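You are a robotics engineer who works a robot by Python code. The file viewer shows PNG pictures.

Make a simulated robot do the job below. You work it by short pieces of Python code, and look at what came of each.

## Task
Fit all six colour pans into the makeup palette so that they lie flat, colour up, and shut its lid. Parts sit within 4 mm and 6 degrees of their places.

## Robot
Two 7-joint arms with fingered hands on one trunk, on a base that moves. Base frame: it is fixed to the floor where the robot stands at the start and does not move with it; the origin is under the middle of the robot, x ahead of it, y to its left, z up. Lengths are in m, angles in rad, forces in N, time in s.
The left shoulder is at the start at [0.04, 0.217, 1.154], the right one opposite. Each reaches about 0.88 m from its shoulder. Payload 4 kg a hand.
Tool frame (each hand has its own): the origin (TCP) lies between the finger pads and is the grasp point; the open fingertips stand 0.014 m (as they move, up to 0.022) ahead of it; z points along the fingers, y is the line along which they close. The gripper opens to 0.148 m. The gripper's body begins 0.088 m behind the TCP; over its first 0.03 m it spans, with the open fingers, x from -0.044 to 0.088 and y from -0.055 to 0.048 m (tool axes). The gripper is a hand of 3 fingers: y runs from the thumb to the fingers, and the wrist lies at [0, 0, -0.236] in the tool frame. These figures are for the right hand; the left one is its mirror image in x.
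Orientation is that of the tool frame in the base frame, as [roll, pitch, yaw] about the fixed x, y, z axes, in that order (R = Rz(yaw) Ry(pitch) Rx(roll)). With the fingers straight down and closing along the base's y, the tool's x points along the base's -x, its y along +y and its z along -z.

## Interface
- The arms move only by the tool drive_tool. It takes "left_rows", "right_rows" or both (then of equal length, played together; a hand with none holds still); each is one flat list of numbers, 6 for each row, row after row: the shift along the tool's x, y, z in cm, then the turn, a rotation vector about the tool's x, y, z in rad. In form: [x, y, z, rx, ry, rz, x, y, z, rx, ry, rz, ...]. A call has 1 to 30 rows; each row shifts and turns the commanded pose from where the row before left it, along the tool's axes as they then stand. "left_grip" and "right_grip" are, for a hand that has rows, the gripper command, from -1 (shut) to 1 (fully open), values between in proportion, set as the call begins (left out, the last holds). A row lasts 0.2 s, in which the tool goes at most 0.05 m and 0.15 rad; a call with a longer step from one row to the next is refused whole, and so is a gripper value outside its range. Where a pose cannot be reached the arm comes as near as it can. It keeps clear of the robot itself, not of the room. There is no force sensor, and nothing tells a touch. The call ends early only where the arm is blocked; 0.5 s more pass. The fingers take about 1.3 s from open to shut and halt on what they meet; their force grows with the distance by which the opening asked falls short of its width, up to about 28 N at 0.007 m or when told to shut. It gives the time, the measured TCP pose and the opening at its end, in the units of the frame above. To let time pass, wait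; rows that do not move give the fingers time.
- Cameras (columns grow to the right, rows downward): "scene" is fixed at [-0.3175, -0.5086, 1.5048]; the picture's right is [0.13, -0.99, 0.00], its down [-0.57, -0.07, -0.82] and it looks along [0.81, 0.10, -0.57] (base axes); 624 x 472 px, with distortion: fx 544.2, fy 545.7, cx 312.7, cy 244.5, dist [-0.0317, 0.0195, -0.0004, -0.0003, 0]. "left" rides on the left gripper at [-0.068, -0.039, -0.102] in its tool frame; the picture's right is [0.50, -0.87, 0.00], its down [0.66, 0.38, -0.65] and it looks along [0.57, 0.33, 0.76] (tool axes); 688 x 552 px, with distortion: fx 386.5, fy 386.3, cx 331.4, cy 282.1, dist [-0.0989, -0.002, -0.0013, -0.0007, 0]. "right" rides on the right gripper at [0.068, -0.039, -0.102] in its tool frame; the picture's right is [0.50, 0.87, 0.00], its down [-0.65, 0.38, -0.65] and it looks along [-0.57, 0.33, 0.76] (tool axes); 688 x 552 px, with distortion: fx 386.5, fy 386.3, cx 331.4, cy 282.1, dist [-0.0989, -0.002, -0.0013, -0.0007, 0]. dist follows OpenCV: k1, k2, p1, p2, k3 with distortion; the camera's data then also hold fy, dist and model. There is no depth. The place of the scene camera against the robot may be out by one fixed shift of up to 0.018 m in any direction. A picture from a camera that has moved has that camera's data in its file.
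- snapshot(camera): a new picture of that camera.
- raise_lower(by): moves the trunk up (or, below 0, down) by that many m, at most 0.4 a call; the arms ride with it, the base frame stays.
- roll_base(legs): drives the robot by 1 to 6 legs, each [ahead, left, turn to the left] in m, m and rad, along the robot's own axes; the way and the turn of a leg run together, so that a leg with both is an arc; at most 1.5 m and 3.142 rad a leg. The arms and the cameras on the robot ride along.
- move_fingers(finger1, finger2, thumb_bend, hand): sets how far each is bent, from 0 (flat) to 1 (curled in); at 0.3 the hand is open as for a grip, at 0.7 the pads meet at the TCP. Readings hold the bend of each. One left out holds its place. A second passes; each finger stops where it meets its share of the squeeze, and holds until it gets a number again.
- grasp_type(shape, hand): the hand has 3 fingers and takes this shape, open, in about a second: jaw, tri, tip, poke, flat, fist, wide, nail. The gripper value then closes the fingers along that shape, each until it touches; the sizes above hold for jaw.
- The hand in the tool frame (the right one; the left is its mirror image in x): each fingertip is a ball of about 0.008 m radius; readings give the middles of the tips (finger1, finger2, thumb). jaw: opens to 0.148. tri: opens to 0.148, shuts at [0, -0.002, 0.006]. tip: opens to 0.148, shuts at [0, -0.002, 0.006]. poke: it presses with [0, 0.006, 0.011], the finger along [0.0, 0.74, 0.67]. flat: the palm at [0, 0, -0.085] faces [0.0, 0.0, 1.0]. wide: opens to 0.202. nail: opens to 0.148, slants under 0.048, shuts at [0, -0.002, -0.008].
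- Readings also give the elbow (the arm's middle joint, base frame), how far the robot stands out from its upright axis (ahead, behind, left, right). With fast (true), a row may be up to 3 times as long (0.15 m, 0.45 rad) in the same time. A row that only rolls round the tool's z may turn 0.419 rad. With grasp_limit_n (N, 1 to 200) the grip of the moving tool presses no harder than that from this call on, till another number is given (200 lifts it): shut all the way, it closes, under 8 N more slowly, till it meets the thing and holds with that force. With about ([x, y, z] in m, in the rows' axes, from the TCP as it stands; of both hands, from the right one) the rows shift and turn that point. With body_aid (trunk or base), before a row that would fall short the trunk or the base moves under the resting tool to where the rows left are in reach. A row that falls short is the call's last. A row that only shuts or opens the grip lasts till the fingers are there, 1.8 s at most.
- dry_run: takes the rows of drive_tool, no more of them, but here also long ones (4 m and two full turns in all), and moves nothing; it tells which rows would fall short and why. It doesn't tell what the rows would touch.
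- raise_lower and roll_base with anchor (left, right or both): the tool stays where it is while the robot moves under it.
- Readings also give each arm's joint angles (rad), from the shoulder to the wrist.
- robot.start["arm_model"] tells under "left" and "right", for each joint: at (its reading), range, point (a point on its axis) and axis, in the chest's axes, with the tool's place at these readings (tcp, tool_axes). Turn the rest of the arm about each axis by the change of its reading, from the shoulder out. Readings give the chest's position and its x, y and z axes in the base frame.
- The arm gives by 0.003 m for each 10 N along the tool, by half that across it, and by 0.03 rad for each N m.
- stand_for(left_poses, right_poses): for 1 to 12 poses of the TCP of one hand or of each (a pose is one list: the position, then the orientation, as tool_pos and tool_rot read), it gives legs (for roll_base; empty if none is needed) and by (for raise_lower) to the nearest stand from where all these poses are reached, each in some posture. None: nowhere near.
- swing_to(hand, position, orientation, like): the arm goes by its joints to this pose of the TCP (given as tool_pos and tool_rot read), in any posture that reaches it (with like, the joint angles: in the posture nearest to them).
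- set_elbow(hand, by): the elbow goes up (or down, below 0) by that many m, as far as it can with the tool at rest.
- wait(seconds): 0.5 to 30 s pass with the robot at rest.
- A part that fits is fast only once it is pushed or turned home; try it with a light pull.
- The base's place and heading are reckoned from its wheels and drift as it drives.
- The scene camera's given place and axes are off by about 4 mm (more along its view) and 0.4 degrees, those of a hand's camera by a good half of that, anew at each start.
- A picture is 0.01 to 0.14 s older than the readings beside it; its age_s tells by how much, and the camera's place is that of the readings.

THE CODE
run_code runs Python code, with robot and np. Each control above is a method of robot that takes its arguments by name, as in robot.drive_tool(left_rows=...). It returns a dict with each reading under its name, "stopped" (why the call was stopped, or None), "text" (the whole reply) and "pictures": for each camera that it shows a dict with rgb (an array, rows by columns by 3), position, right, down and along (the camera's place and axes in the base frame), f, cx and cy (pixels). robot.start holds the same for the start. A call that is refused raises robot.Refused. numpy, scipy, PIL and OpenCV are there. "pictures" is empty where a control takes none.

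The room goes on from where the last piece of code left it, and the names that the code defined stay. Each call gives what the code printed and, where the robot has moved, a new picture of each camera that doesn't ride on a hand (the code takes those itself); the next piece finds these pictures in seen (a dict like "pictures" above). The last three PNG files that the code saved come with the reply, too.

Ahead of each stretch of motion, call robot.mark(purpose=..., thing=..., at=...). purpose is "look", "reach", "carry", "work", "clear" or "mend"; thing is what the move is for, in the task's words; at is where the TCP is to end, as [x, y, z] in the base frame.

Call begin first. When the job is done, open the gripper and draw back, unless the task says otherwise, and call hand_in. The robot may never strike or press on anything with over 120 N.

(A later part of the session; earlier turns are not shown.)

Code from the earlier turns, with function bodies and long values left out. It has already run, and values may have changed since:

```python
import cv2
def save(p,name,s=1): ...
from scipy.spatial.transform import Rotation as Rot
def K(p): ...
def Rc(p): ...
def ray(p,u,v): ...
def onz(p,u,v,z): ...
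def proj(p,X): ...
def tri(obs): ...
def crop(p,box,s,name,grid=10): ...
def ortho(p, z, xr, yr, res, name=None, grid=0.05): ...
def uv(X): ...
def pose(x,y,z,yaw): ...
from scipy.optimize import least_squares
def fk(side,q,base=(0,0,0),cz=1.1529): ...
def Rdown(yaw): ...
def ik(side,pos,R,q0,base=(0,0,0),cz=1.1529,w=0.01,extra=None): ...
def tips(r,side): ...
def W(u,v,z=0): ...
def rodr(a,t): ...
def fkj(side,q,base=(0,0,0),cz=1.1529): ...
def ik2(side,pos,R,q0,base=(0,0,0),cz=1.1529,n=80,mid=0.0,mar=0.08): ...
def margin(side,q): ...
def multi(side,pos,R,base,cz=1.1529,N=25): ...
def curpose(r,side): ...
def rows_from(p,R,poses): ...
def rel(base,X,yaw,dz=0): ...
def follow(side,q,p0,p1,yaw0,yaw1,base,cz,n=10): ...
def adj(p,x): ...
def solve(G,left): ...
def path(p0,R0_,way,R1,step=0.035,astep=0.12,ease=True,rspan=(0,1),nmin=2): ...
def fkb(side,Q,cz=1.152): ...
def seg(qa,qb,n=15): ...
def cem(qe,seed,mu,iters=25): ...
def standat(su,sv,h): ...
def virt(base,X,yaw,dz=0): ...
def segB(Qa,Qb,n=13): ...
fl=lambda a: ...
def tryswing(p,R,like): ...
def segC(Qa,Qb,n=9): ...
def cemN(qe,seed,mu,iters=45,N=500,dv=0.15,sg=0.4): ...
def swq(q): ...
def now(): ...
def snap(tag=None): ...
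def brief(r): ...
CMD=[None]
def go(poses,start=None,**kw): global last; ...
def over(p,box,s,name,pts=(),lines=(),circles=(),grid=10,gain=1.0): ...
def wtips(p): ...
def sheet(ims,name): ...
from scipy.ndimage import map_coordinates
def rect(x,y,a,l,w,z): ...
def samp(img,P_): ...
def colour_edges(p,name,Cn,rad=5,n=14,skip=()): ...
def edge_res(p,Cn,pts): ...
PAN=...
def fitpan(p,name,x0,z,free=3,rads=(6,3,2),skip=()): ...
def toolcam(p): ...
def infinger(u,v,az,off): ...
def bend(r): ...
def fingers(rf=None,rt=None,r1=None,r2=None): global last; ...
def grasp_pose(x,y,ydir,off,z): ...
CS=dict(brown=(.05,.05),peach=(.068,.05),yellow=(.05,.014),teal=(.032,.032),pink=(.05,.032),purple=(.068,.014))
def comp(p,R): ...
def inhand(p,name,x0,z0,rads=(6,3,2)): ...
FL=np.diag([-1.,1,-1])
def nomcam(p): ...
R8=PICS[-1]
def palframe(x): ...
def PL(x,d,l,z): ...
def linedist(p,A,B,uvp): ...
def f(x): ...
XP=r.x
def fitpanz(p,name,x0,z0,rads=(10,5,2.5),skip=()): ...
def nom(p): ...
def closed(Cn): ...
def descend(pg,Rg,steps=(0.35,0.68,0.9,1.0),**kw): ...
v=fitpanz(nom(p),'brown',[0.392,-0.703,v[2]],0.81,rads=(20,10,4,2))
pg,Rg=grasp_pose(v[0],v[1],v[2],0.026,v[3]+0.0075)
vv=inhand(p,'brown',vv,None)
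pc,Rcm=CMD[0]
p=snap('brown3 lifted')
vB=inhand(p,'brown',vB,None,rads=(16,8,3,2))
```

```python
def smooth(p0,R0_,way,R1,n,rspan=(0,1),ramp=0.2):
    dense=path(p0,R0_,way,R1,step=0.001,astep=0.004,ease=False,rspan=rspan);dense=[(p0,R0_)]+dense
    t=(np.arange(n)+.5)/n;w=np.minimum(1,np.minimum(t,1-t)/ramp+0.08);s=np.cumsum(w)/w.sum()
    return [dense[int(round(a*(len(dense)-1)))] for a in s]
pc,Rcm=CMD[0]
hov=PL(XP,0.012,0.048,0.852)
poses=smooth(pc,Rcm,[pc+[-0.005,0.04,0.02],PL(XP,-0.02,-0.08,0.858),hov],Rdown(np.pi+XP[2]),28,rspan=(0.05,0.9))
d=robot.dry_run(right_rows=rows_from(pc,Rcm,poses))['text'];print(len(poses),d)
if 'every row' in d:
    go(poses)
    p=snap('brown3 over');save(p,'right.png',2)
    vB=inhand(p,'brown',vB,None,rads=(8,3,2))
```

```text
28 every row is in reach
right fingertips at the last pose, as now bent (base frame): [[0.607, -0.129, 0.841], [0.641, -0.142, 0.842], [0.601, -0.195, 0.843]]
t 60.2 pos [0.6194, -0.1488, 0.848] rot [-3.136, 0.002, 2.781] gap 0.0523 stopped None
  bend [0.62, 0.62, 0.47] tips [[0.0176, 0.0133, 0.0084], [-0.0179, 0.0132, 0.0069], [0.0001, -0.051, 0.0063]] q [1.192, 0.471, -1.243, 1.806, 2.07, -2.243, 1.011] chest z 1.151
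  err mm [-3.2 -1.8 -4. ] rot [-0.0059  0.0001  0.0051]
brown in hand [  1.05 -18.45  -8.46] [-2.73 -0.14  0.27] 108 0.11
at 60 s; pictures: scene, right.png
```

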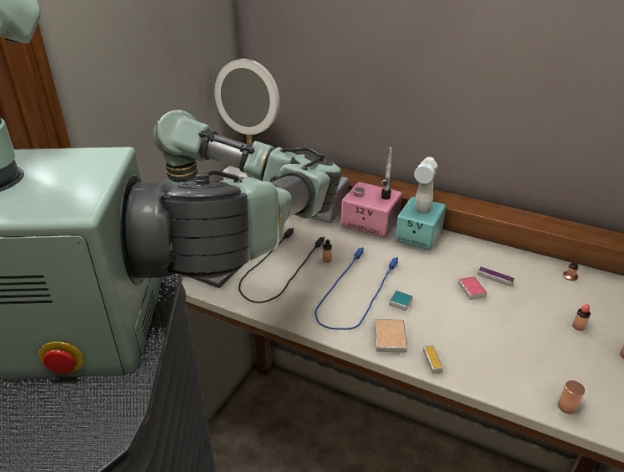

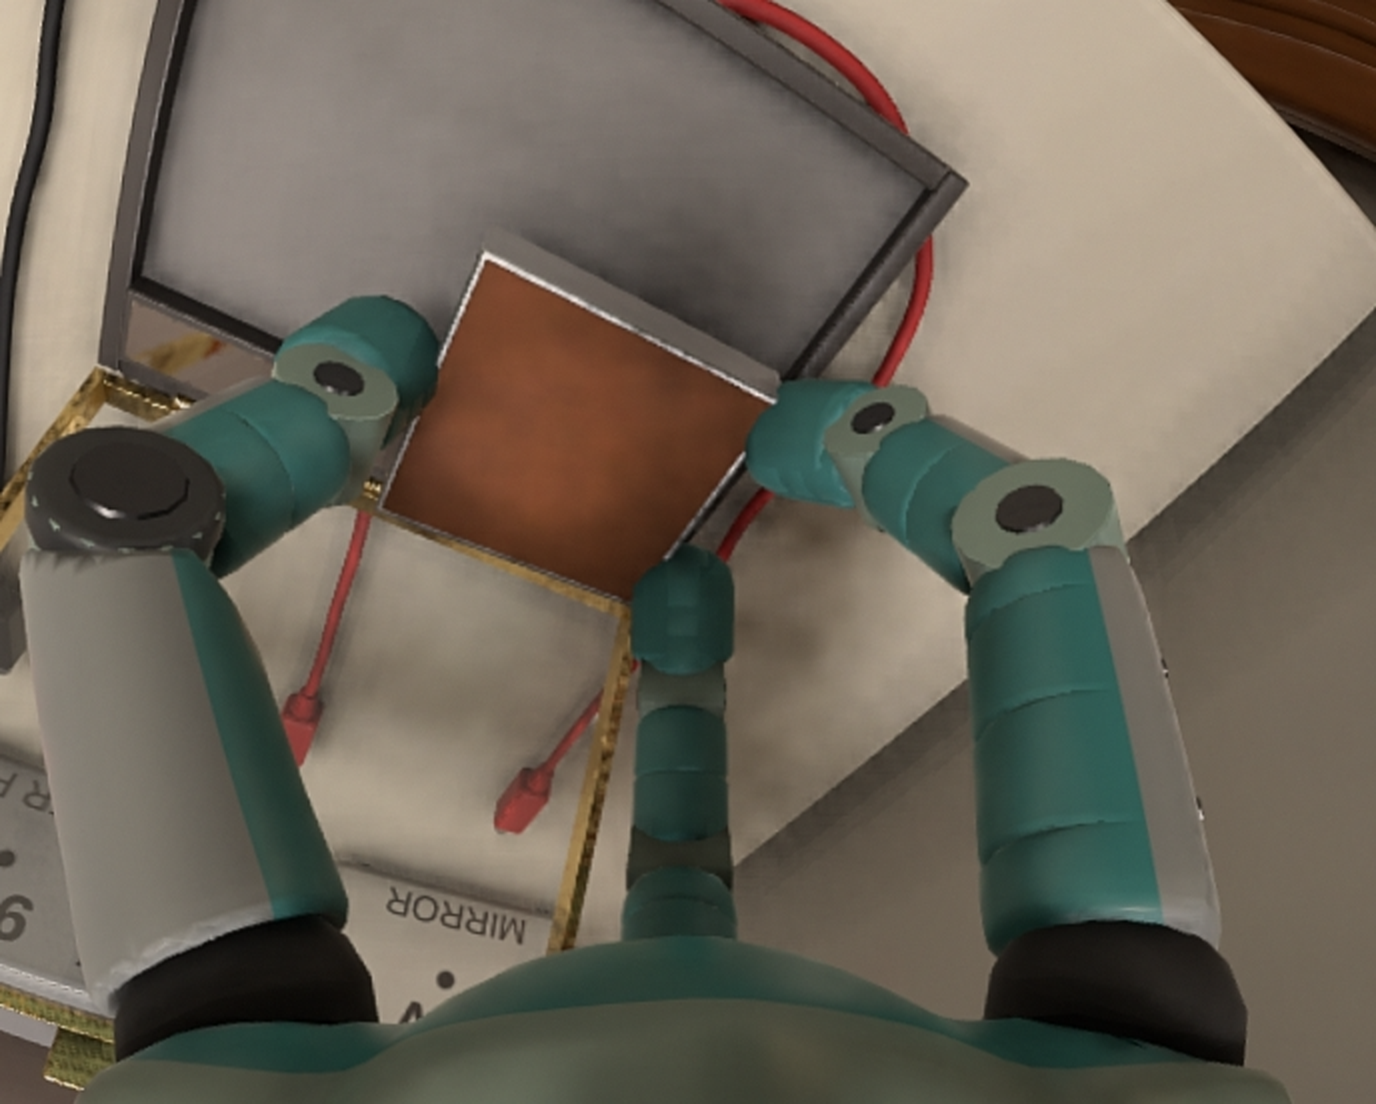

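```python
for n,a in dict(d29=(461.5,193.5),m29=(547,243.5),d176=(422,210.5),m176=(505,253)).items():print(n,infinger(*a,np.radians(30),0.0095))
def handmask(p,held=None):
    q=nomcam(p);m=np.zeros(p['rgb'].shape[:2],'u1')
    for t in p['tips']:
        r=np.hypot(t[0],t[1]);e=np.r_[t[:2]/r,0]
        di=np.interp(r,[0.008,0.0176,0.029,0.061,0.082],[0.024,0.032,0.043,0.066,0.0766]);mi=np.interp(r,[0.008,0.0176,0.029,0.061,0.082],[0.044,0.048,0.055,0.0667,0.0657])
        J=[t,e*di+[0,0,-0.011],e*mi+[0,0,-0.042],e*0.04+[0,0,-0.088]]
        for a,b in zip(J[:-1],J[1:]):
            for X in np.linspace(a,b,8):
                X=FL@X;d=(X-q['position'])@q['along'];u=proj(q,X)[0]
                cv2.circle(m,(int(u[0]),int(u[1])),int(0.0135/d*386),1,-1)
    m[455:]=1
    if held is not None:
        name,v=held;Rp=Rot.from_euler('xyz',v[3:]).as_matrix();l,w=CS[name]
        Cn=np.r_[rect(0,0,0,l+.005,w+.005,0.001),rect(0,0,0,l+.005,w+.005,-.012)]@Rp.T+v[:3]
        cv2.fillConvexPoly(m,cv2.convexHull(proj(q,Cn).astype('i4')),1)
    return m
# palette frame: origin at the floor's middle, x to the back, y to the left
DIM=dict(W=.126,D=.108,t=.0047,zr=.0031,zt=-.005,zb=.0054,bw=.0711,bd=.0176)
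def paledges(D,cam):
    w,d,t,zr,zt,zb=D['W']/2,D['D']/2,D['t'],D['zr'],D['zt'],D['zb'];E=[]
    xb=d-D['bd'];yb=-w+D['bw']
    def wall(nm,nrm,off,lo,hi,inner=True,outer=True,lo2=None,hi2=None):
        nrm=np.array(nrm,float);tg_=np.array([-nrm[1],nrm[0],0])
        Ln=lambda o,z,a,b:(nrm*o+tg_*a+[0,0,z],nrm*o+tg_*b+[0,0,z])
        c=cam@nrm
        if inner and (off-c)/cam[2]*zr>0.0006:
            E.append((nm+'f',*Ln(off,0,lo,hi),nrm,-1))
        if outer:
            E.append((nm+'o',*Ln(off+t,zt if c>off+t else zr,lo2,hi2),nrm,+1))
    wall('left',(0,1,0),w,-d+.003,d-.003,lo2=-d,hi2=d)
    wall('right',(0,-1,0),w,-d+.003,xb-.003,lo2=-d,hi2=d)
    wall('front',(-1,0,0),d,-w+.003,w-.003,lo2=-w,hi2=w)
    wall('back',(1,0,0),d,yb+.006,w-.003,outer=False)
    if cam[0]<xb-0.01:
        E.append(('blockf',np.array([xb,-w+.003,0]),np.array([xb,yb-.002,0]),np.array([1.,0,0]),-1))
        E.append(('blockt',np.array([xb,-w+.003,zb]),np.array([xb,yb-.002,zb]),np.array([1.,0,0]),+1))
    return E
def pose6(v): return v[:3],Rot.from_euler('xyz',v[3:6]).as_matrix()
def palpoints(p,v,D,mask,rad,occl=()):
    o,R=pose6(v);cam=(p['position']-o)@R;g=p['rgb'].astype(float).mean(2);out=[]
    mask=mask.copy()
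    for Cn in occl: cv2.fillConvexPoly(mask,cv2.convexHull(proj(p,Cn@R.T+o).astype('i4')),1)
    for nm,a,b,nrm,sg in paledges(D,cam):
        A=np.linspace(a,b,int(np.linalg.norm(b-a)/0.002))@R.T+o
        ok=((A-p['position'])@p['along']>0.05);A=A[ok]
        c=(A-p['position'])@Rc(p);A=A[np.hypot(c[:,0],c[:,1])/c[:,2]<1.35]
        if not len(A):continue
        q0=proj(p,A);q1=proj(p,A+R@(b-a)*1e-3);q2=proj(p,A+R@nrm*1e-4)
        for u,u1,u2 in zip(q0,q1,q2):
            tn=(u1-u)/np.linalg.norm(u1-u);nn=np.array([tn[1],-tn[0]]);nn*=np.sign(nn@(u2-u))
            s=np.arange(-rad-2,rad+2.01,.25);Pn=u+s[:,None]*nn
            if Pn.min()<2 or Pn[:,0].max()>684 or Pn[:,1].max()>548:continue
            if mask[Pn[:,1].astype(int),Pn[:,0].astype(int)].any():continue
            c3=np.mean([samp(p['rgb'].astype('f4'),Pn+tn*k) for k in (0,)],0)
            if (c3[:,0]-c3[:,1]).max()>32:continue
            c=np.mean([map_coordinates(g,[(Pn+tn*k)[:,1],(Pn+tn*k)[:,0]],order=1) for k in(-1.5,0,1.5)],0)*sg
            gr=c[6:]-c[:-6];i=np.argmax(gr[5:-5])+5
            if gr[i]<12:continue
            i+=3;w=np.clip(np.diff(c)[i-5:i+5],0,None)**2
            out.append((nm,u+nn*(w@(s[i-5:i+5]+.125)/w.sum())))
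    return out
def palres(p,v,D,pts):
    o,R=pose6(v);cam=(p['position']-o)@R;E={e[0]:e for e in paledges(D,cam)}
    nrm=cv2.undistortPointsIter(np.array([u for k,u in pts])[:,None],K(p),np.array(p['dist'],float),None,None,(3,30,1e-9))[:,0]
    Dd=np.c_[nrm,np.ones(len(nrm))];r=np.zeros(len(pts));ks=np.array([k for k,u in pts]);Rcp=Rc(p)
    for k,e in E.items():
        N=np.cross(R@e[1]+o-p['position'],R@e[2]+o-p['position'])@Rcp;N/=np.linalg.norm(N[:2]);i=ks==k;r[i]=Dd[i]@N*p['f']
    return r
def fitpal(p,v0,mask,rads=(12,6,3,1.5),occl=(),tiltw=300,D=None,verbose=True):
    v=np.array(v0,float);D=D or DIM
    for rad in rads:
        pts=palpoints(p,v,D,mask,rad,occl)
        r=least_squares(lambda x:np.r_[palres(p,x,D,pts),(x[3:5]-v0[3:5])*tiltw,(x[:3]-v0[:3])*100],v,loss='soft_l1',f_scale=0.3,x_scale=[1e-3]*3+[.01]*3);v=r.x
    ks=[k for k,u in pts];rr=r.fun[:len(pts)]
    if verbose:print('palette',(v[:3]*1000).round(1),np.degrees(v[3:]).round(2),{k:(ks.count(k),float(np.median(rr[np.array(ks)==k]).round(2))) for k in sorted(set(ks))},np.median(np.abs(rr)).round(2))
    return v,pts
def pallines(v,D=None):
    D=D or DIM;o,R=pose6(v);w,d=D['W'],D['D']
    Ls=[closed(rect(0,0,0,d,w,D['zr'])),closed(rect(0,0,0,d+2*D['t'],w+2*D['t'],D['zr'])),closed(rect(d/2-D['bd']/2,-w/2+D['bw']/2,0,D['bd'],D['bw'],D['zb']))]
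    return [x@R.T+o for x in Ls]
R9=p;m9=handmask(R9,('brown',vB));m8=handmask(R8)
v0=np.array([0.5955,-0.187,0.801,0,0,XP[2]])
v8,pts8=fitpal(nom(R8),v0,m8);v9,pts9=fitpal(nom(R9),v8,m9)
q=nom(R9);q['rgb']=(q['rgb']*(1-0.3*m9[...,None])).astype('u1')
over(q,(30,0,520,330),3,'a.png',lines=pallines(v9),grid=20,gain=1.4)
```

```text
d29 [ 0.0452 -0.0092]
m29 [ 0.0554 -0.0395]
d176 [ 0.0338 -0.0086]
m176 [ 0.0472 -0.0374]
palette [ 594.3 -186.3  802.5] [ -0.02   0.41 -20.72] {'backf': (5, -0.15), 'blockf': (28, -0.29), 'blockt': (29, 0.28), 'fronto': (41, -0.0), 'leftf': (4, -0.27), 'lefto': (4, 0.35), 'righto': (22, 0.03)} 0.16
palette [ 596.9 -187.4  801.7] [ -0.08   0.1  -20.9 ] {'blockf': (9, -0.37), 'blockt': (9, 0.88), 'fronto': (13, 0.07), 'leftf': (20, -0.63), 'lefto': (18, 0.42), 'rightf': (25, -1.89), 'righto': (35, 0.29)} 0.48
at 60 s; pictures: a.png
```

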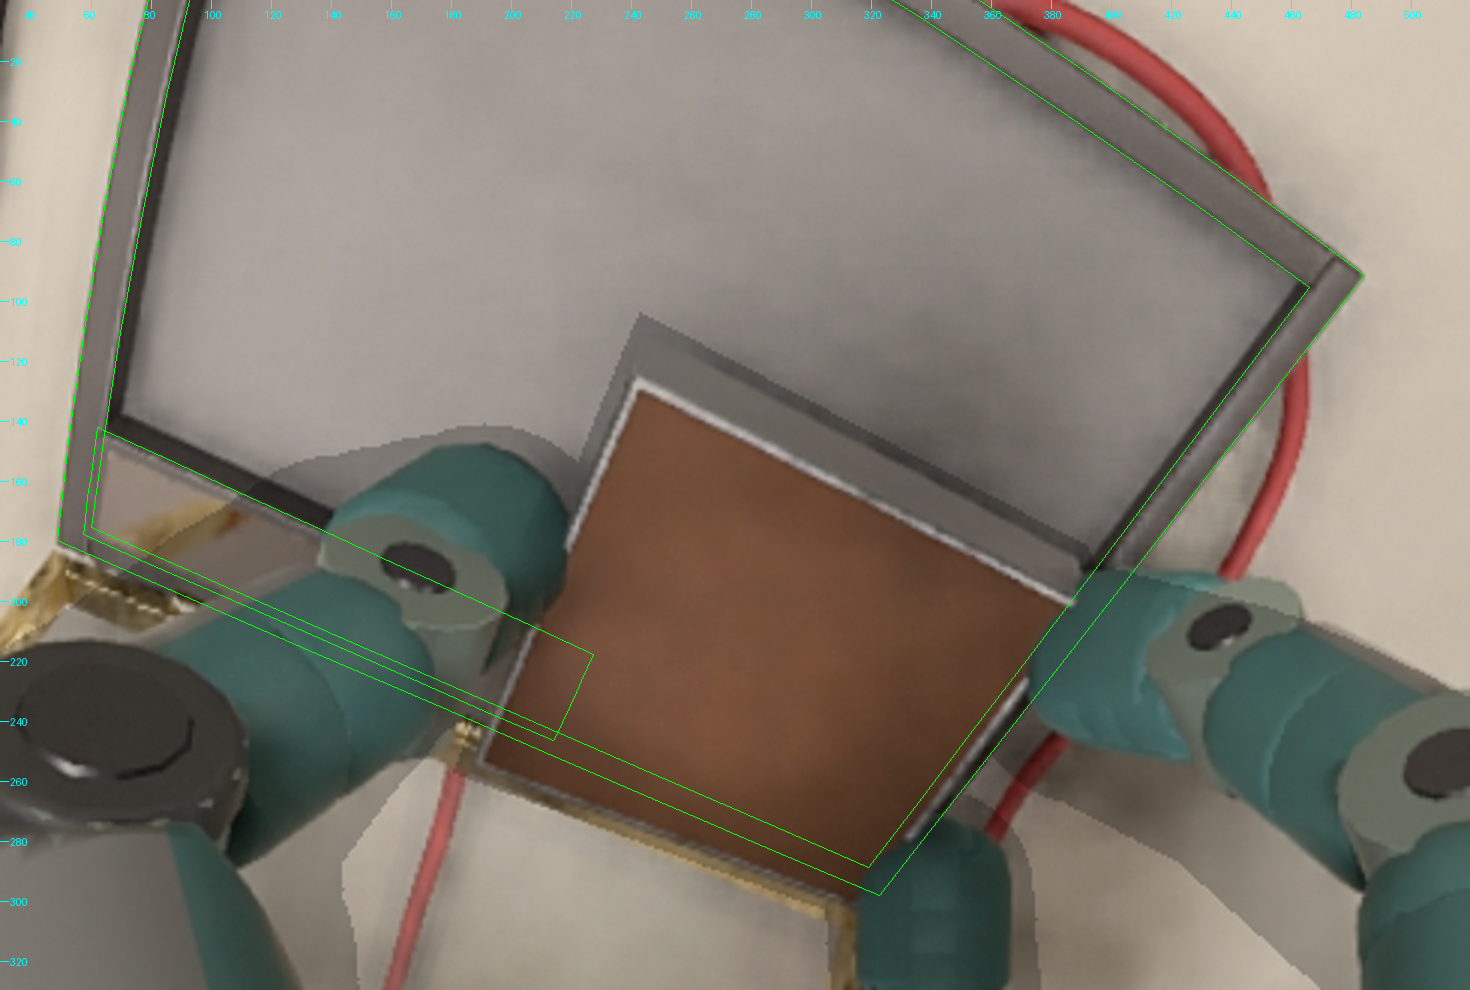

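```python
_pe=paledges
def paledges(D,cam):
    E=_pe(D,cam)
    for e in list(E):
        if e[0].endswith('f') and e[0]!='blockf':
            up=np.array([0,0,D['zr']]);E.append((e[0][:-1]+'t',e[1]+up,e[2]+up,e[3],+1))
    return E
def refine(views,keys,D0):
    D=dict(D0);vs=[np.array(v) for p,v,m,oc in views]
    for it in range(2):
        P_=[palpoints(p,v,D,m,2.5-it,oc) for (p,_,m,oc),v in zip(views,vs)]
        def f(x):
            Dd=dict(D);Dd.update(zip(keys,x[:len(keys)]));y=x[len(keys):].reshape(-1,6)
            return np.concatenate([palres(p,yy,Dd,pt) for (p,_,_,_),yy,pt in zip(views,y,P_)]+[y[:,3:5].ravel()*150,(x[:len(keys)]-[D0[k] for k in keys])*200])
        r=least_squares(f,np.r_[[D[k] for k in keys],np.ravel(vs)],loss='soft_l1',f_scale=.3,x_scale=np.r_[[1e-3]*len(keys),([1e-3]*3+[.01]*3)*len(vs)])
        D.update(zip(keys,r.x[:len(keys)]));vs=list(r.x[len(keys):].reshape(-1,6))
    print({k:round(float(x)*1000,2) for k,x in D.items()});return D,vs
DIM,(v8,v9)=refine([(nom(R8),v8,m8,()),(nom(R9),v9,m9,())],['D','t','zr','zt','zb','bd'],DIM)
v8,_=fitpal(nom(R8),v8,m8,rads=(1.5,));v9,_=fitpal(nom(R9),v9,m9,rads=(1.5,))
print(R8['position'],nom(R8)['position'],R9['position'],nom(R9)['position'])
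over(nom(R9),(40,90,150,210),8,'a.png',lines=pallines(v9),gain=1.6)
over(nom(R9),(380,50,500,200),7,'b.png',lines=pallines(v9),gain=1.6)
```

```text
{'W': 126.0, 'D': 107.83, 't': 4.46, 'zr': 4.88, 'zt': -4.56, 'zb': 6.14, 'bw': 71.1, 'bd': 17.35}
palette [ 594.  -186.3  802. ] [ -0.02  -0.   -20.72] {'backf': (5, 0.34), 'backt': (5, -0.32), 'blockf': (27, 0.02), 'blockt': (29, -0.04), 'fronto': (41, -0.01), 'leftf': (4, 0.17), 'lefto': (4, -0.06), 'leftt': (5, -0.02), 'righto': (21, 0.02)} 0.07
palette [ 596.8 -186.9  800.9] [ -0.71  -0.04 -20.81] {'blockf': (9, -0.09), 'blockt': (8, 0.1), 'fronto': (13, 0.04), 'leftf': (20, -0.0), 'lefto': (18, -0.21), 'leftt': (20, 0.5), 'rightf': (25, -0.02), 'righto': (34, 0.1), 'rightt': (25, -0.11)} 0.15
[ 0.4795 -0.1948  0.9982] [ 0.47743453 -0.19370463  0.9994984 ] [ 0.5404 -0.1616  0.9498] [ 0.54078232 -0.16179442  0.9499033 ]
at 60 s; pictures: a.png, b.png
```

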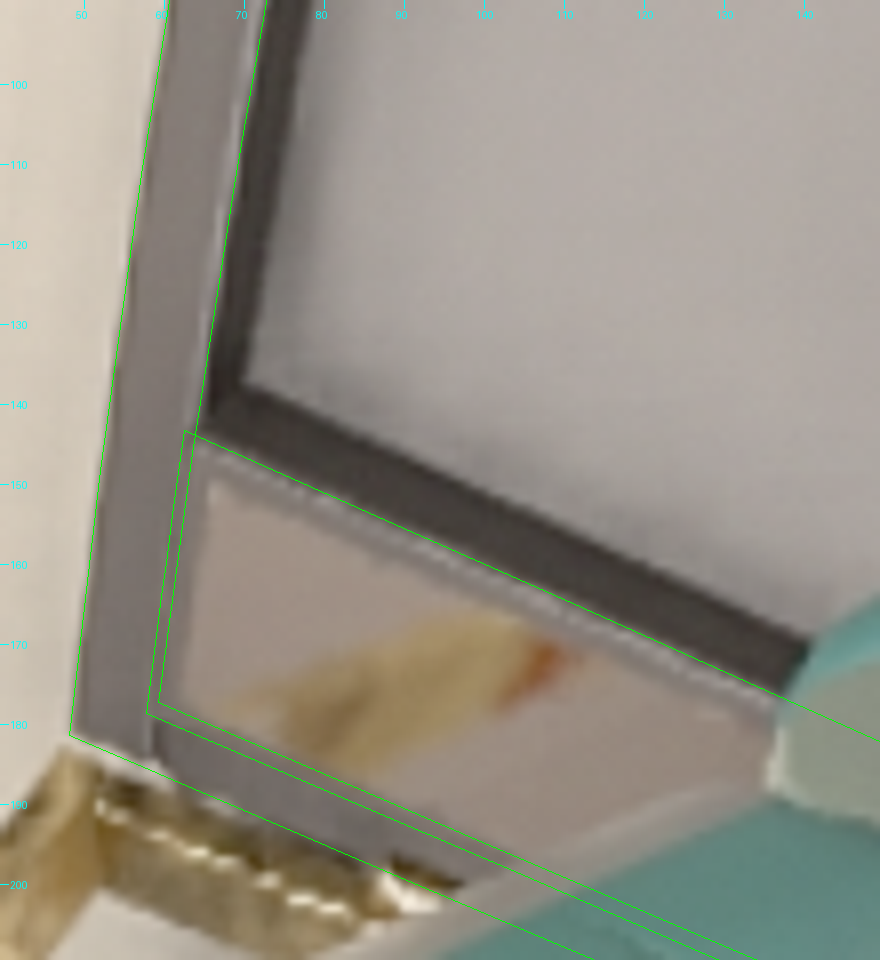

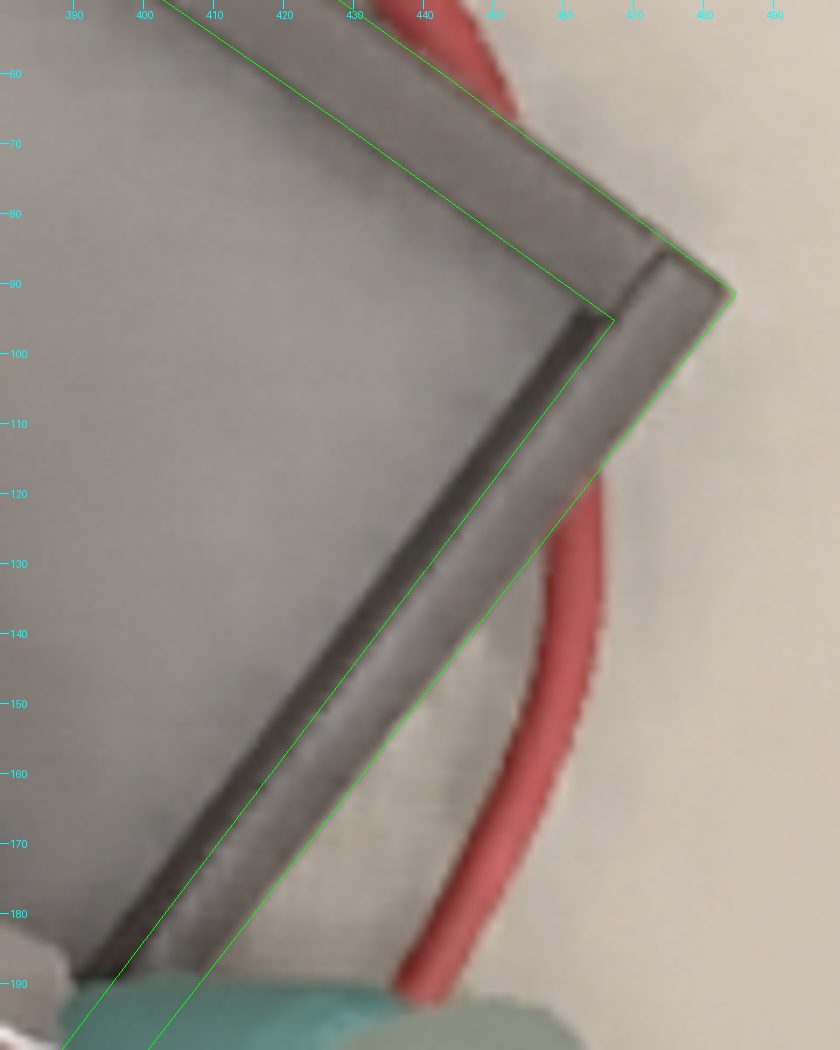

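```python
DIM.update(D=.108,zr=.0046,t=.0046,zb=.006,bd=.0175)
def place_pose(vp,vh,cx,cy,hyaw,ztop,roll=0.0):
    """tool pose that puts the held pan's top middle at (cx,cy,ztop) of the tray; hyaw: yaw of the hand frame in the tray"""
    o=vp[:3];Rz=rodr([0,0,1],vp[5]);k=np.round(vh[5]/(np.pi/2))*np.pi/2
    RH=Rz@rodr([0,0,1],hyaw-(vh[5]-k))@rodr([1,0,0],roll)
    return o+Rz@np.array([cx,cy,ztop])-RH@vh[:3],RH@FL
def pan_in_tray(p,vp,vh):
    t,R=p['tool'];o,Rp=vp[:3],rodr([0,0,1],vp[5]);X=(t+R@FL@vh[:3]-o)@Rp
    E=Rot.from_matrix(Rp.T@R@FL@Rot.from_euler('xyz',vh[3:]).as_matrix()).as_euler('xyz')
    print('held pan in tray',(X*1000).round(1),np.degrees(E).round(2));return X,E
VP=v9
pg,Rg=place_pose(VP,vB,0.0268,0.0355,0,0.0205)
robot.mark(purpose='carry',thing='brown colour pan',at=fl(pg-[0,0,0.009]))
descend(pg,Rg,steps=(0.2,0.5,0.8,1.0))
p=snap('brown pre-place');vB=inhand(p,'brown',vB,None,rads=(5,2));m=handmask(p,('brown',vB))
VP,_=fitpal(nom(p),VP,m,rads=(6,3,1.5));pan_in_tray(p,VP,vB)
over(nom(p),(20,0,560,400),3,'a.png',lines=pallines(VP),grid=20,gain=1.3)
```

```text
t 61.5 pos [0.64, -0.1435, 0.8306] rot [3.138, -0.003, 2.773] gap 0.0523 stopped None
  bend [0.62, 0.62, 0.47] tips [[0.0176, 0.0133, 0.0084], [-0.0179, 0.0132, 0.0069], [0.0001, -0.051, 0.0063]] q [1.15, 0.442, -1.206, 1.703, 2.002, -2.224, 0.913] chest z 1.151
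  err mm [-3.4  0.4 -3.2] rot [-0.0015  0.0016  0.0045]
brown in hand [  1.08 -18.46  -8.5 ] [-2.66 -0.24  0.28] 108 0.1
palette [ 597.5 -185.5  800.3] [ -0.68  -0.03 -20.72] {'blockf': (18, -0.28), 'blockt': (18, 0.24), 'fronto': (5, 0.13), 'leftf': (25, -0.1), 'lefto': (24, -0.22), 'leftt': (25, 0.99), 'rightf': (16, -0.09), 'righto': (11, -0.34), 'rightt': (17, 0.39)} 0.23
held pan in tray [25.8 35.8 21.7] [-2.46 -0.07 -0.12]
at 61 s; pictures: scene, a.png
```

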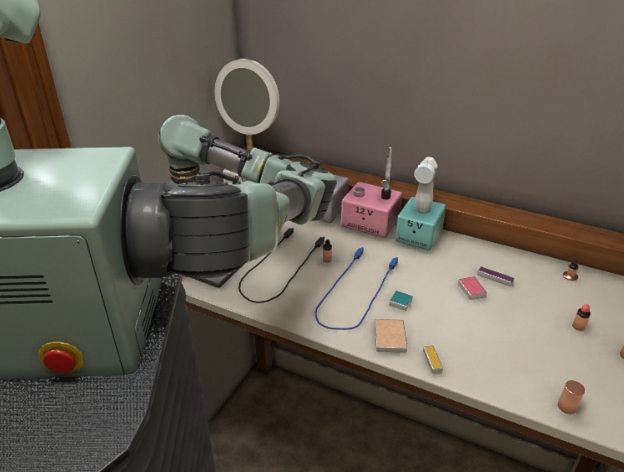

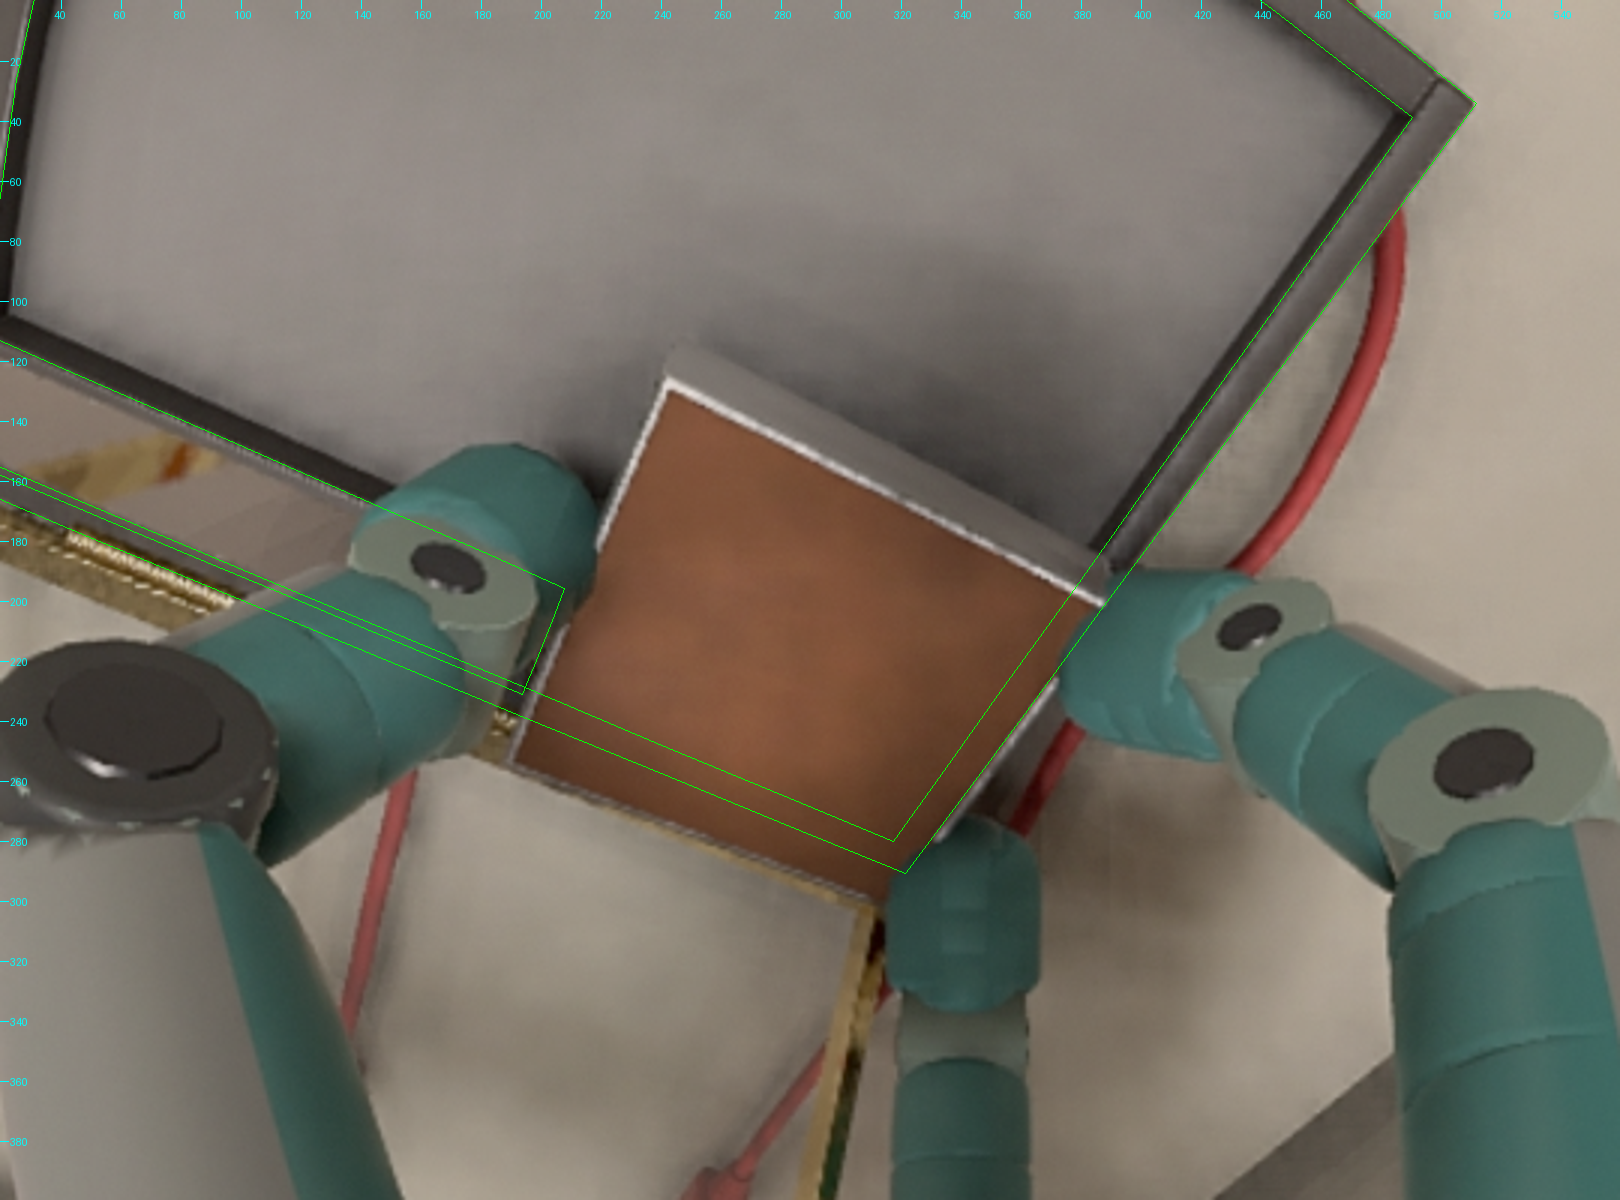

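```python
pg,Rg=place_pose(VP,vB,0.0270,0.0359,0,0.0125)
descend(pg,Rg,steps=(0.4,0.8,1.0))
p=snap('brown placed');vB=inhand(p,'brown',vB,None,rads=(5,2));m=handmask(p,('brown',vB))
VP,_=fitpal(nom(p),VP,m,rads=(6,3,1.5));pan_in_tray(p,VP,vB)
over(nom(p),(20,0,560,400),3,'a.png',lines=pallines(VP),grid=20,gain=1.3)
```

```text
t 62.5 pos [0.64, -0.1445, 0.8255] rot [-3.141, -0.003, 2.775] gap 0.0523 stopped None
  bend [0.62, 0.62, 0.47] tips [[0.0177, 0.0128, 0.0075], [-0.0182, 0.0133, 0.0058], [0.0001, -0.051, 0.0063]] q [1.136, 0.436, -1.203, 1.688, 1.981, -2.215, 0.892] chest z 1.1513
  err mm [-4.5 -0.3  0.9] rot [-0.001   0.0046  0.0045]
brown in hand [  1.33 -18.51  -8.04] [-1.95  0.2   0.19] 109 0.11
palette [ 596.5 -186.6  801.1] [ -0.69  -0.   -20.78] {'blockf': (18, -0.24), 'blockt': (18, 0.39), 'fronto': (5, 0.12), 'leftf': (25, -0.05), 'lefto': (23, -0.24), 'leftt': (25, 0.74), 'rightf': (16, -0.19), 'rightt': (14, 0.11)} 0.21
held pan in tray [27.  36.3 16.3] [-1.99  0.38 -0.04]
at 63 s; pictures: scene, a.png
```

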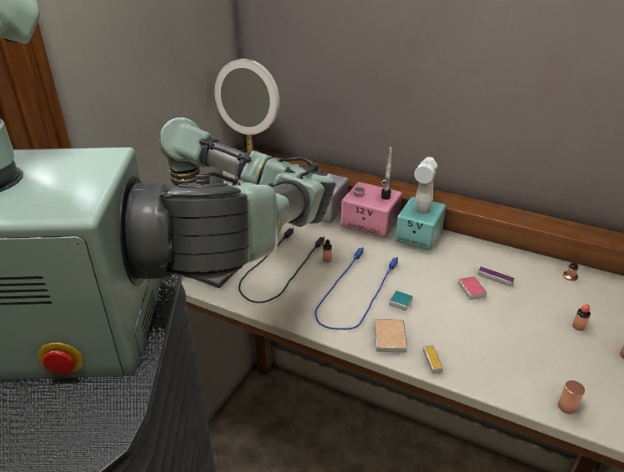

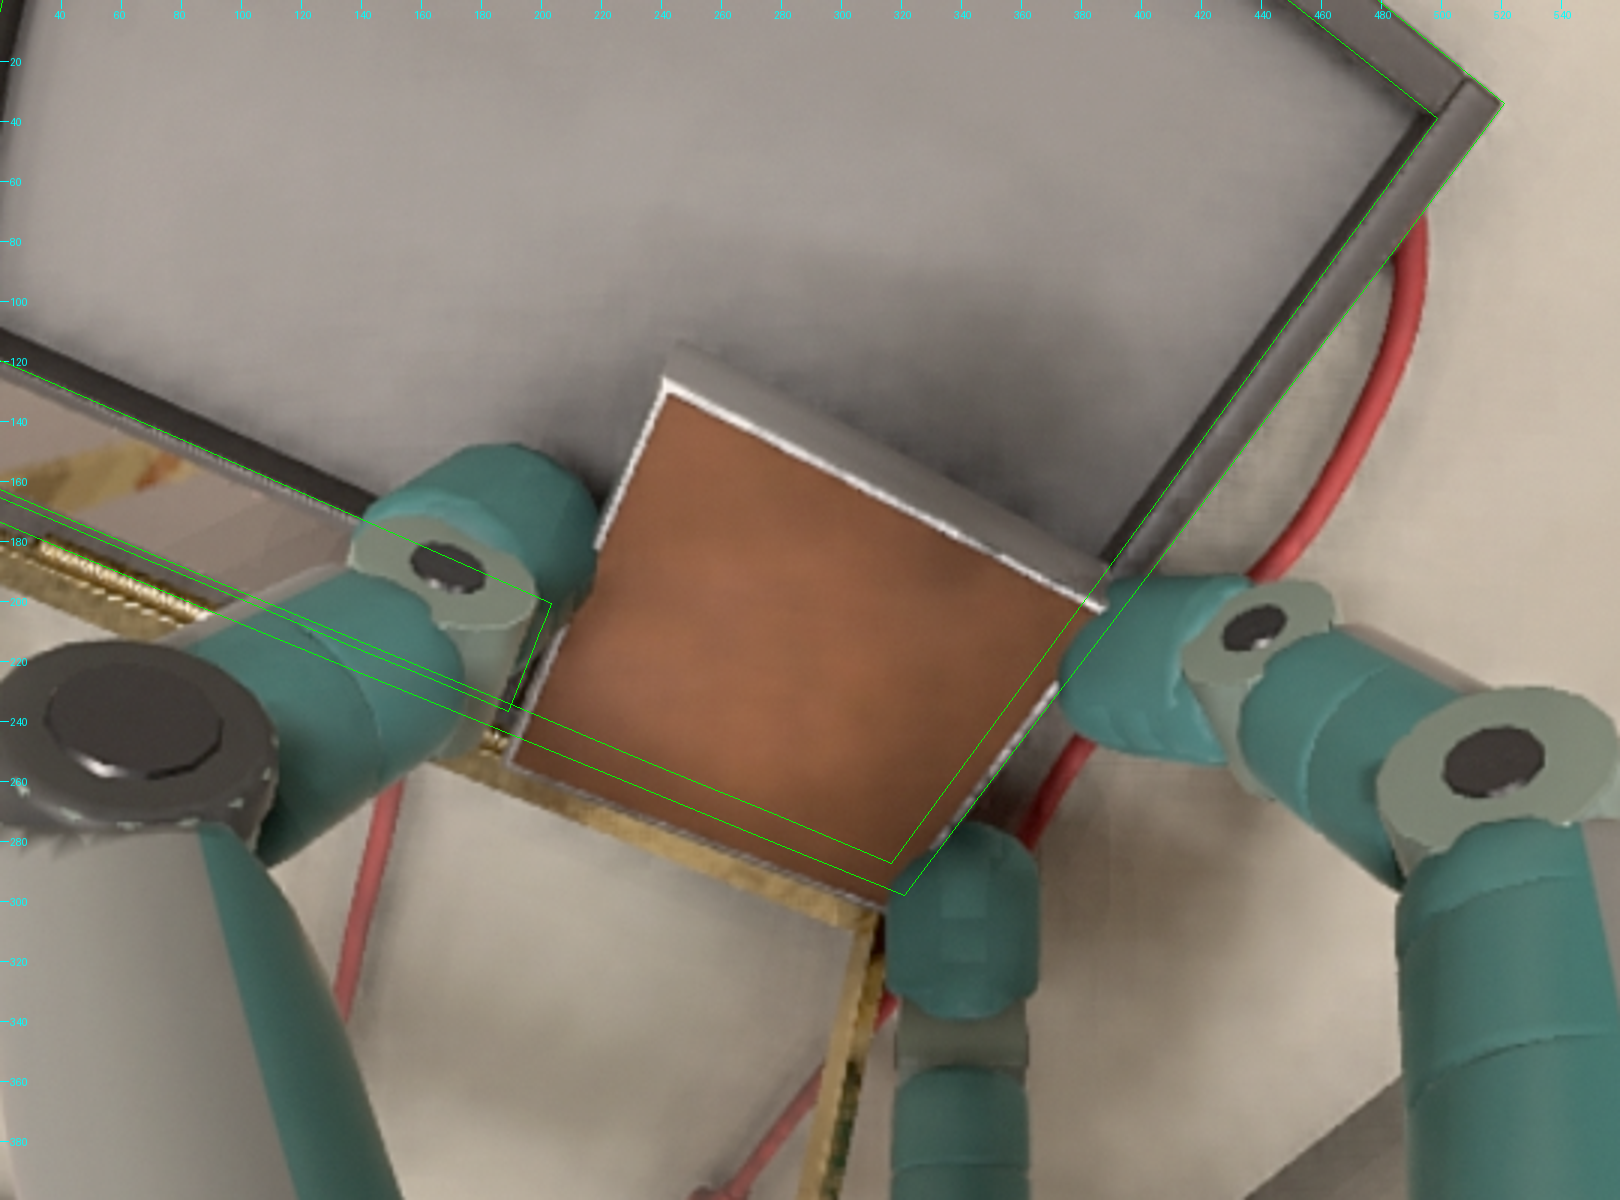

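```python
def heldbox(p,name,vh,ex=0.0022,h=0.0103):
    t,R=p['tool'];Rp=Rot.from_euler('xyz',vh[3:]).as_matrix();l,w=CS[name]
    return [(closed(rect(0,0,0,l+ex,w+ex,z))@Rp.T+vh[:3])@(R@FL).T+t for z in (0,-h)]
a=over(nom(p),(355,160,415,220),13,None,gain=1.8);b=over(nom(p),(355,160,415,220),13,None,lines=pallines(VP)+[(x,'red') for x in heldbox(p,'brown',vB)],gain=1.8);sheet([a,b],'a.png')
a=over(nom(p),(175,205,225,270),13,None,gain=1.8);b=over(nom(p),(175,205,225,270),13,None,lines=pallines(VP)+[(x,'red') for x in heldbox(p,'brown',vB)],gain=1.8);sheet([a,b],'b.png')
a=over(nom(p),(225,105,275,155),15,None,gain=1.8);b=over(nom(p),(225,105,275,155),15,None,lines=[(x,'red') for x in heldbox(p,'brown',vB)],gain=1.8);sheet([a,b],'c.png')
```

```text
at 63 s; pictures: a.png, b.png, c.png
```

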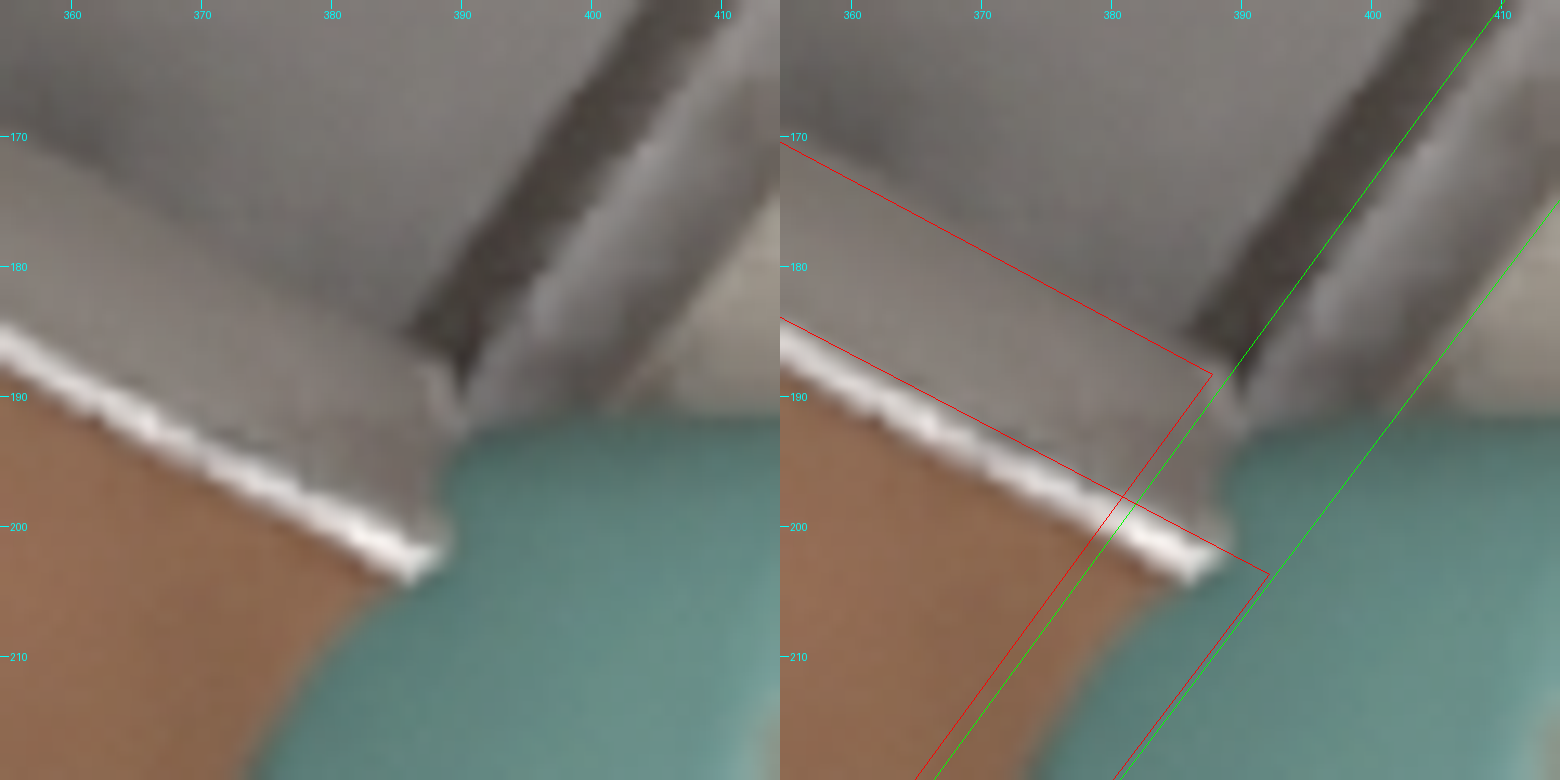

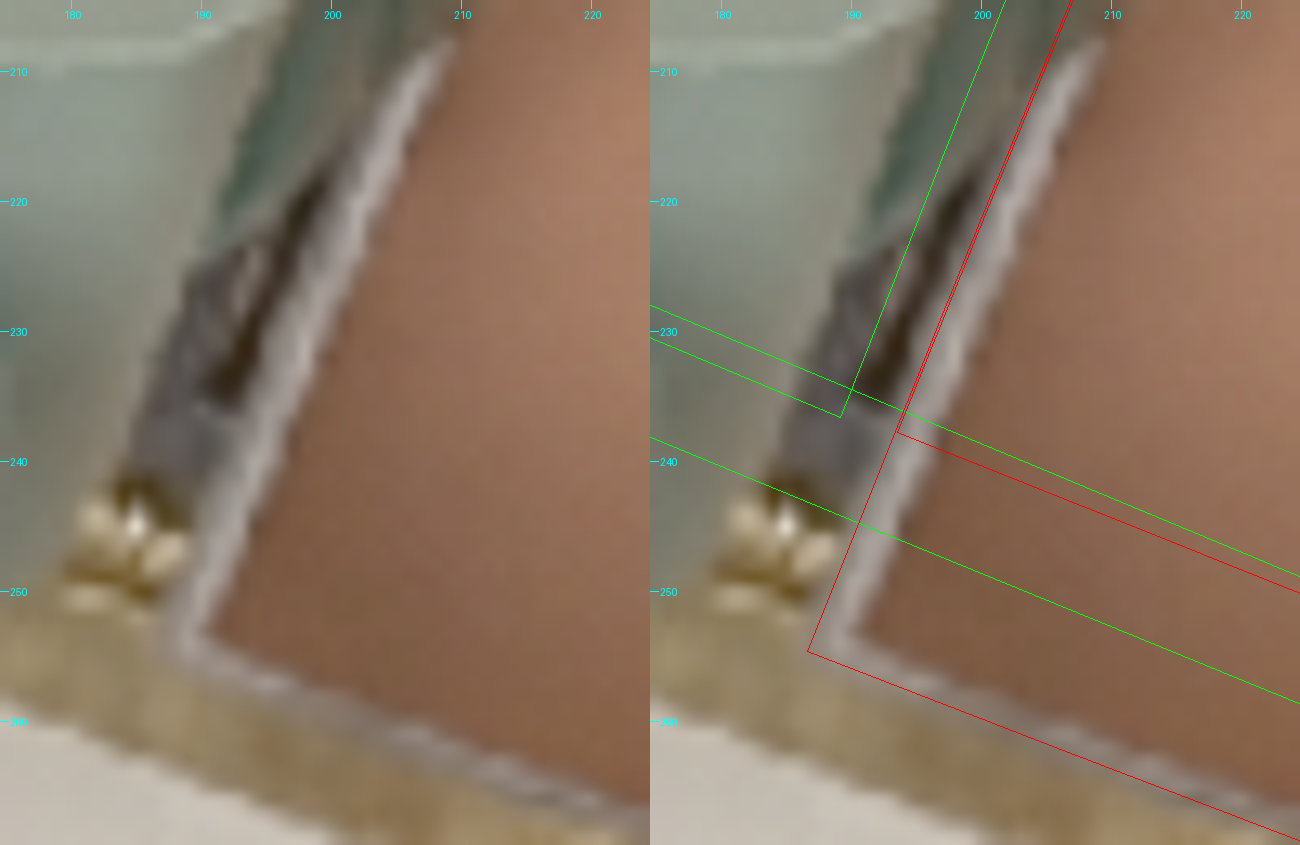

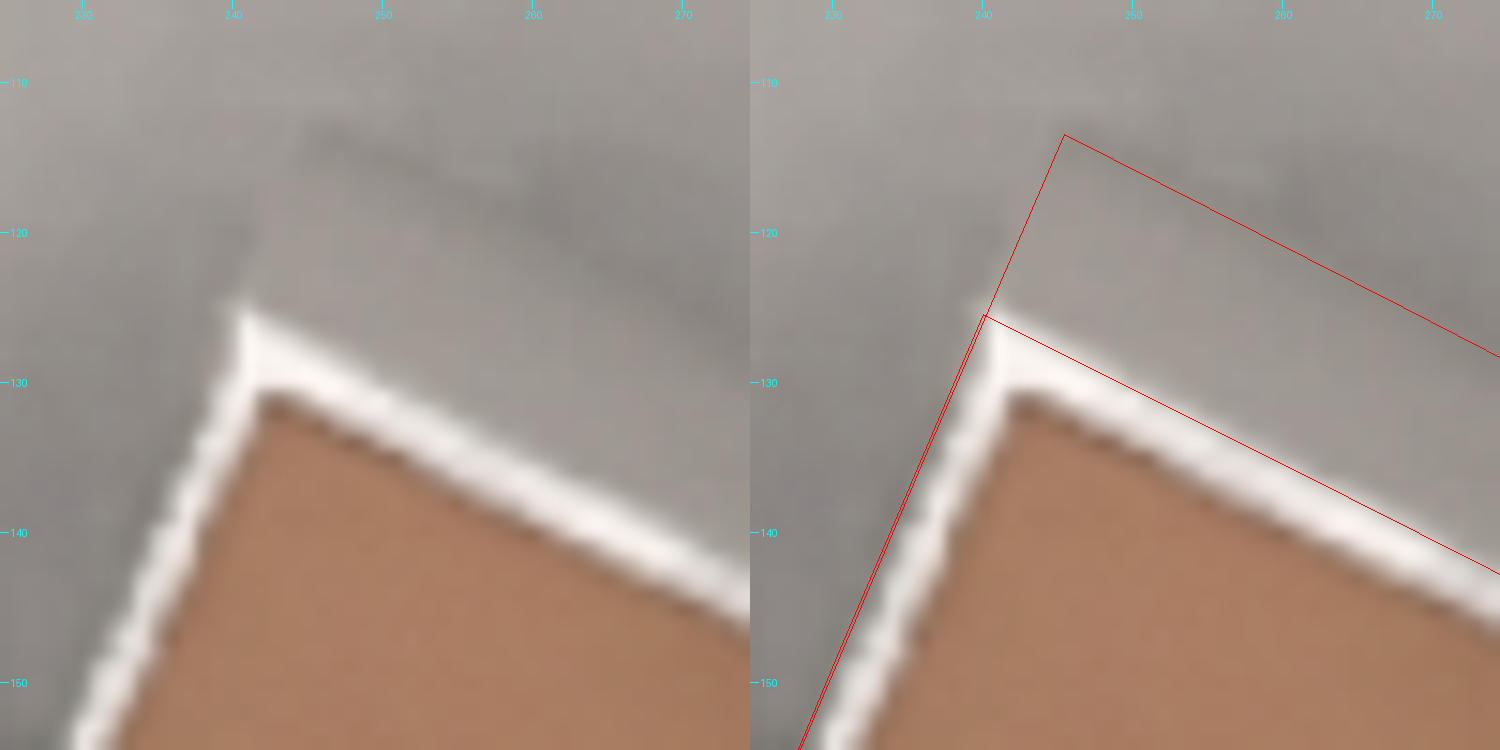

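```python
def shift(vp,steps,**kw):
    pc,Rcm=CMD[0];Rz=rodr([0,0,1],vp[5])
    return go([(pc+Rz@np.array(s)/1000,Rcm) for s in steps],**kw)
def look(name,vh,tag,occl=(),img='a.png',rads=(6,3,1.5)):
    global VP
    p=snap(tag);vh=inhand(p,name,vh,None,rads=(6,3,2));m=handmask(p,(name,vh))
    VP,_=fitpal(nom(p),VP,m,rads=rads,occl=occl);X,E=pan_in_tray(p,VP,vh)
    if img:over(nom(p),(20,0,640,440),2,img,lines=pallines(VP),grid=20,gain=1.3)
    return p,vh,X,E
robot.mark(purpose='mend',thing='brown colour pan',at=fl(pg))
shift(VP,[(-0.2,-0.3,3.0),(-0.5,-0.8,3.5),(-0.5,-0.8,2.0),(-0.5,-0.8,0.3)])
p,vB,X,E=look('brown',vB,'brown placed2')
```

```text
t 63.6 pos [0.6399, -0.1448, 0.8255] rot [-3.141, -0.003, 2.775] gap 0.0521 stopped None
  bend [0.62, 0.62, 0.47] tips [[0.0183, 0.0146, 0.0076], [-0.0188, 0.0138, 0.0056], [0.0001, -0.051, 0.0063]] q [1.138, 0.438, -1.206, 1.689, 1.981, -2.215, 0.894] chest z 1.1513
  err mm [-3.8 -0.   0.6] rot [-0.001   0.0046  0.0045]
brown in hand [  1.32 -18.08  -8.02] [-1.81  0.21  0.21] 109 0.1
palette [ 596.5 -186.5  801.2] [ -0.69   0.02 -20.8 ] {'blockf': (18, -0.28), 'blockt': (18, 0.27), 'fronto': (5, 0.04), 'leftf': (25, -0.05), 'lefto': (23, -0.23), 'leftt': (25, 1.05), 'rightf': (16, -0.13), 'righto': (1, -0.43), 'rightt': (16, 0.13)} 0.21
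held pan in tray [27.  36.3 16.3] [-1.84  0.38  0.  ]
at 64 s; pictures: scene, a.png
```

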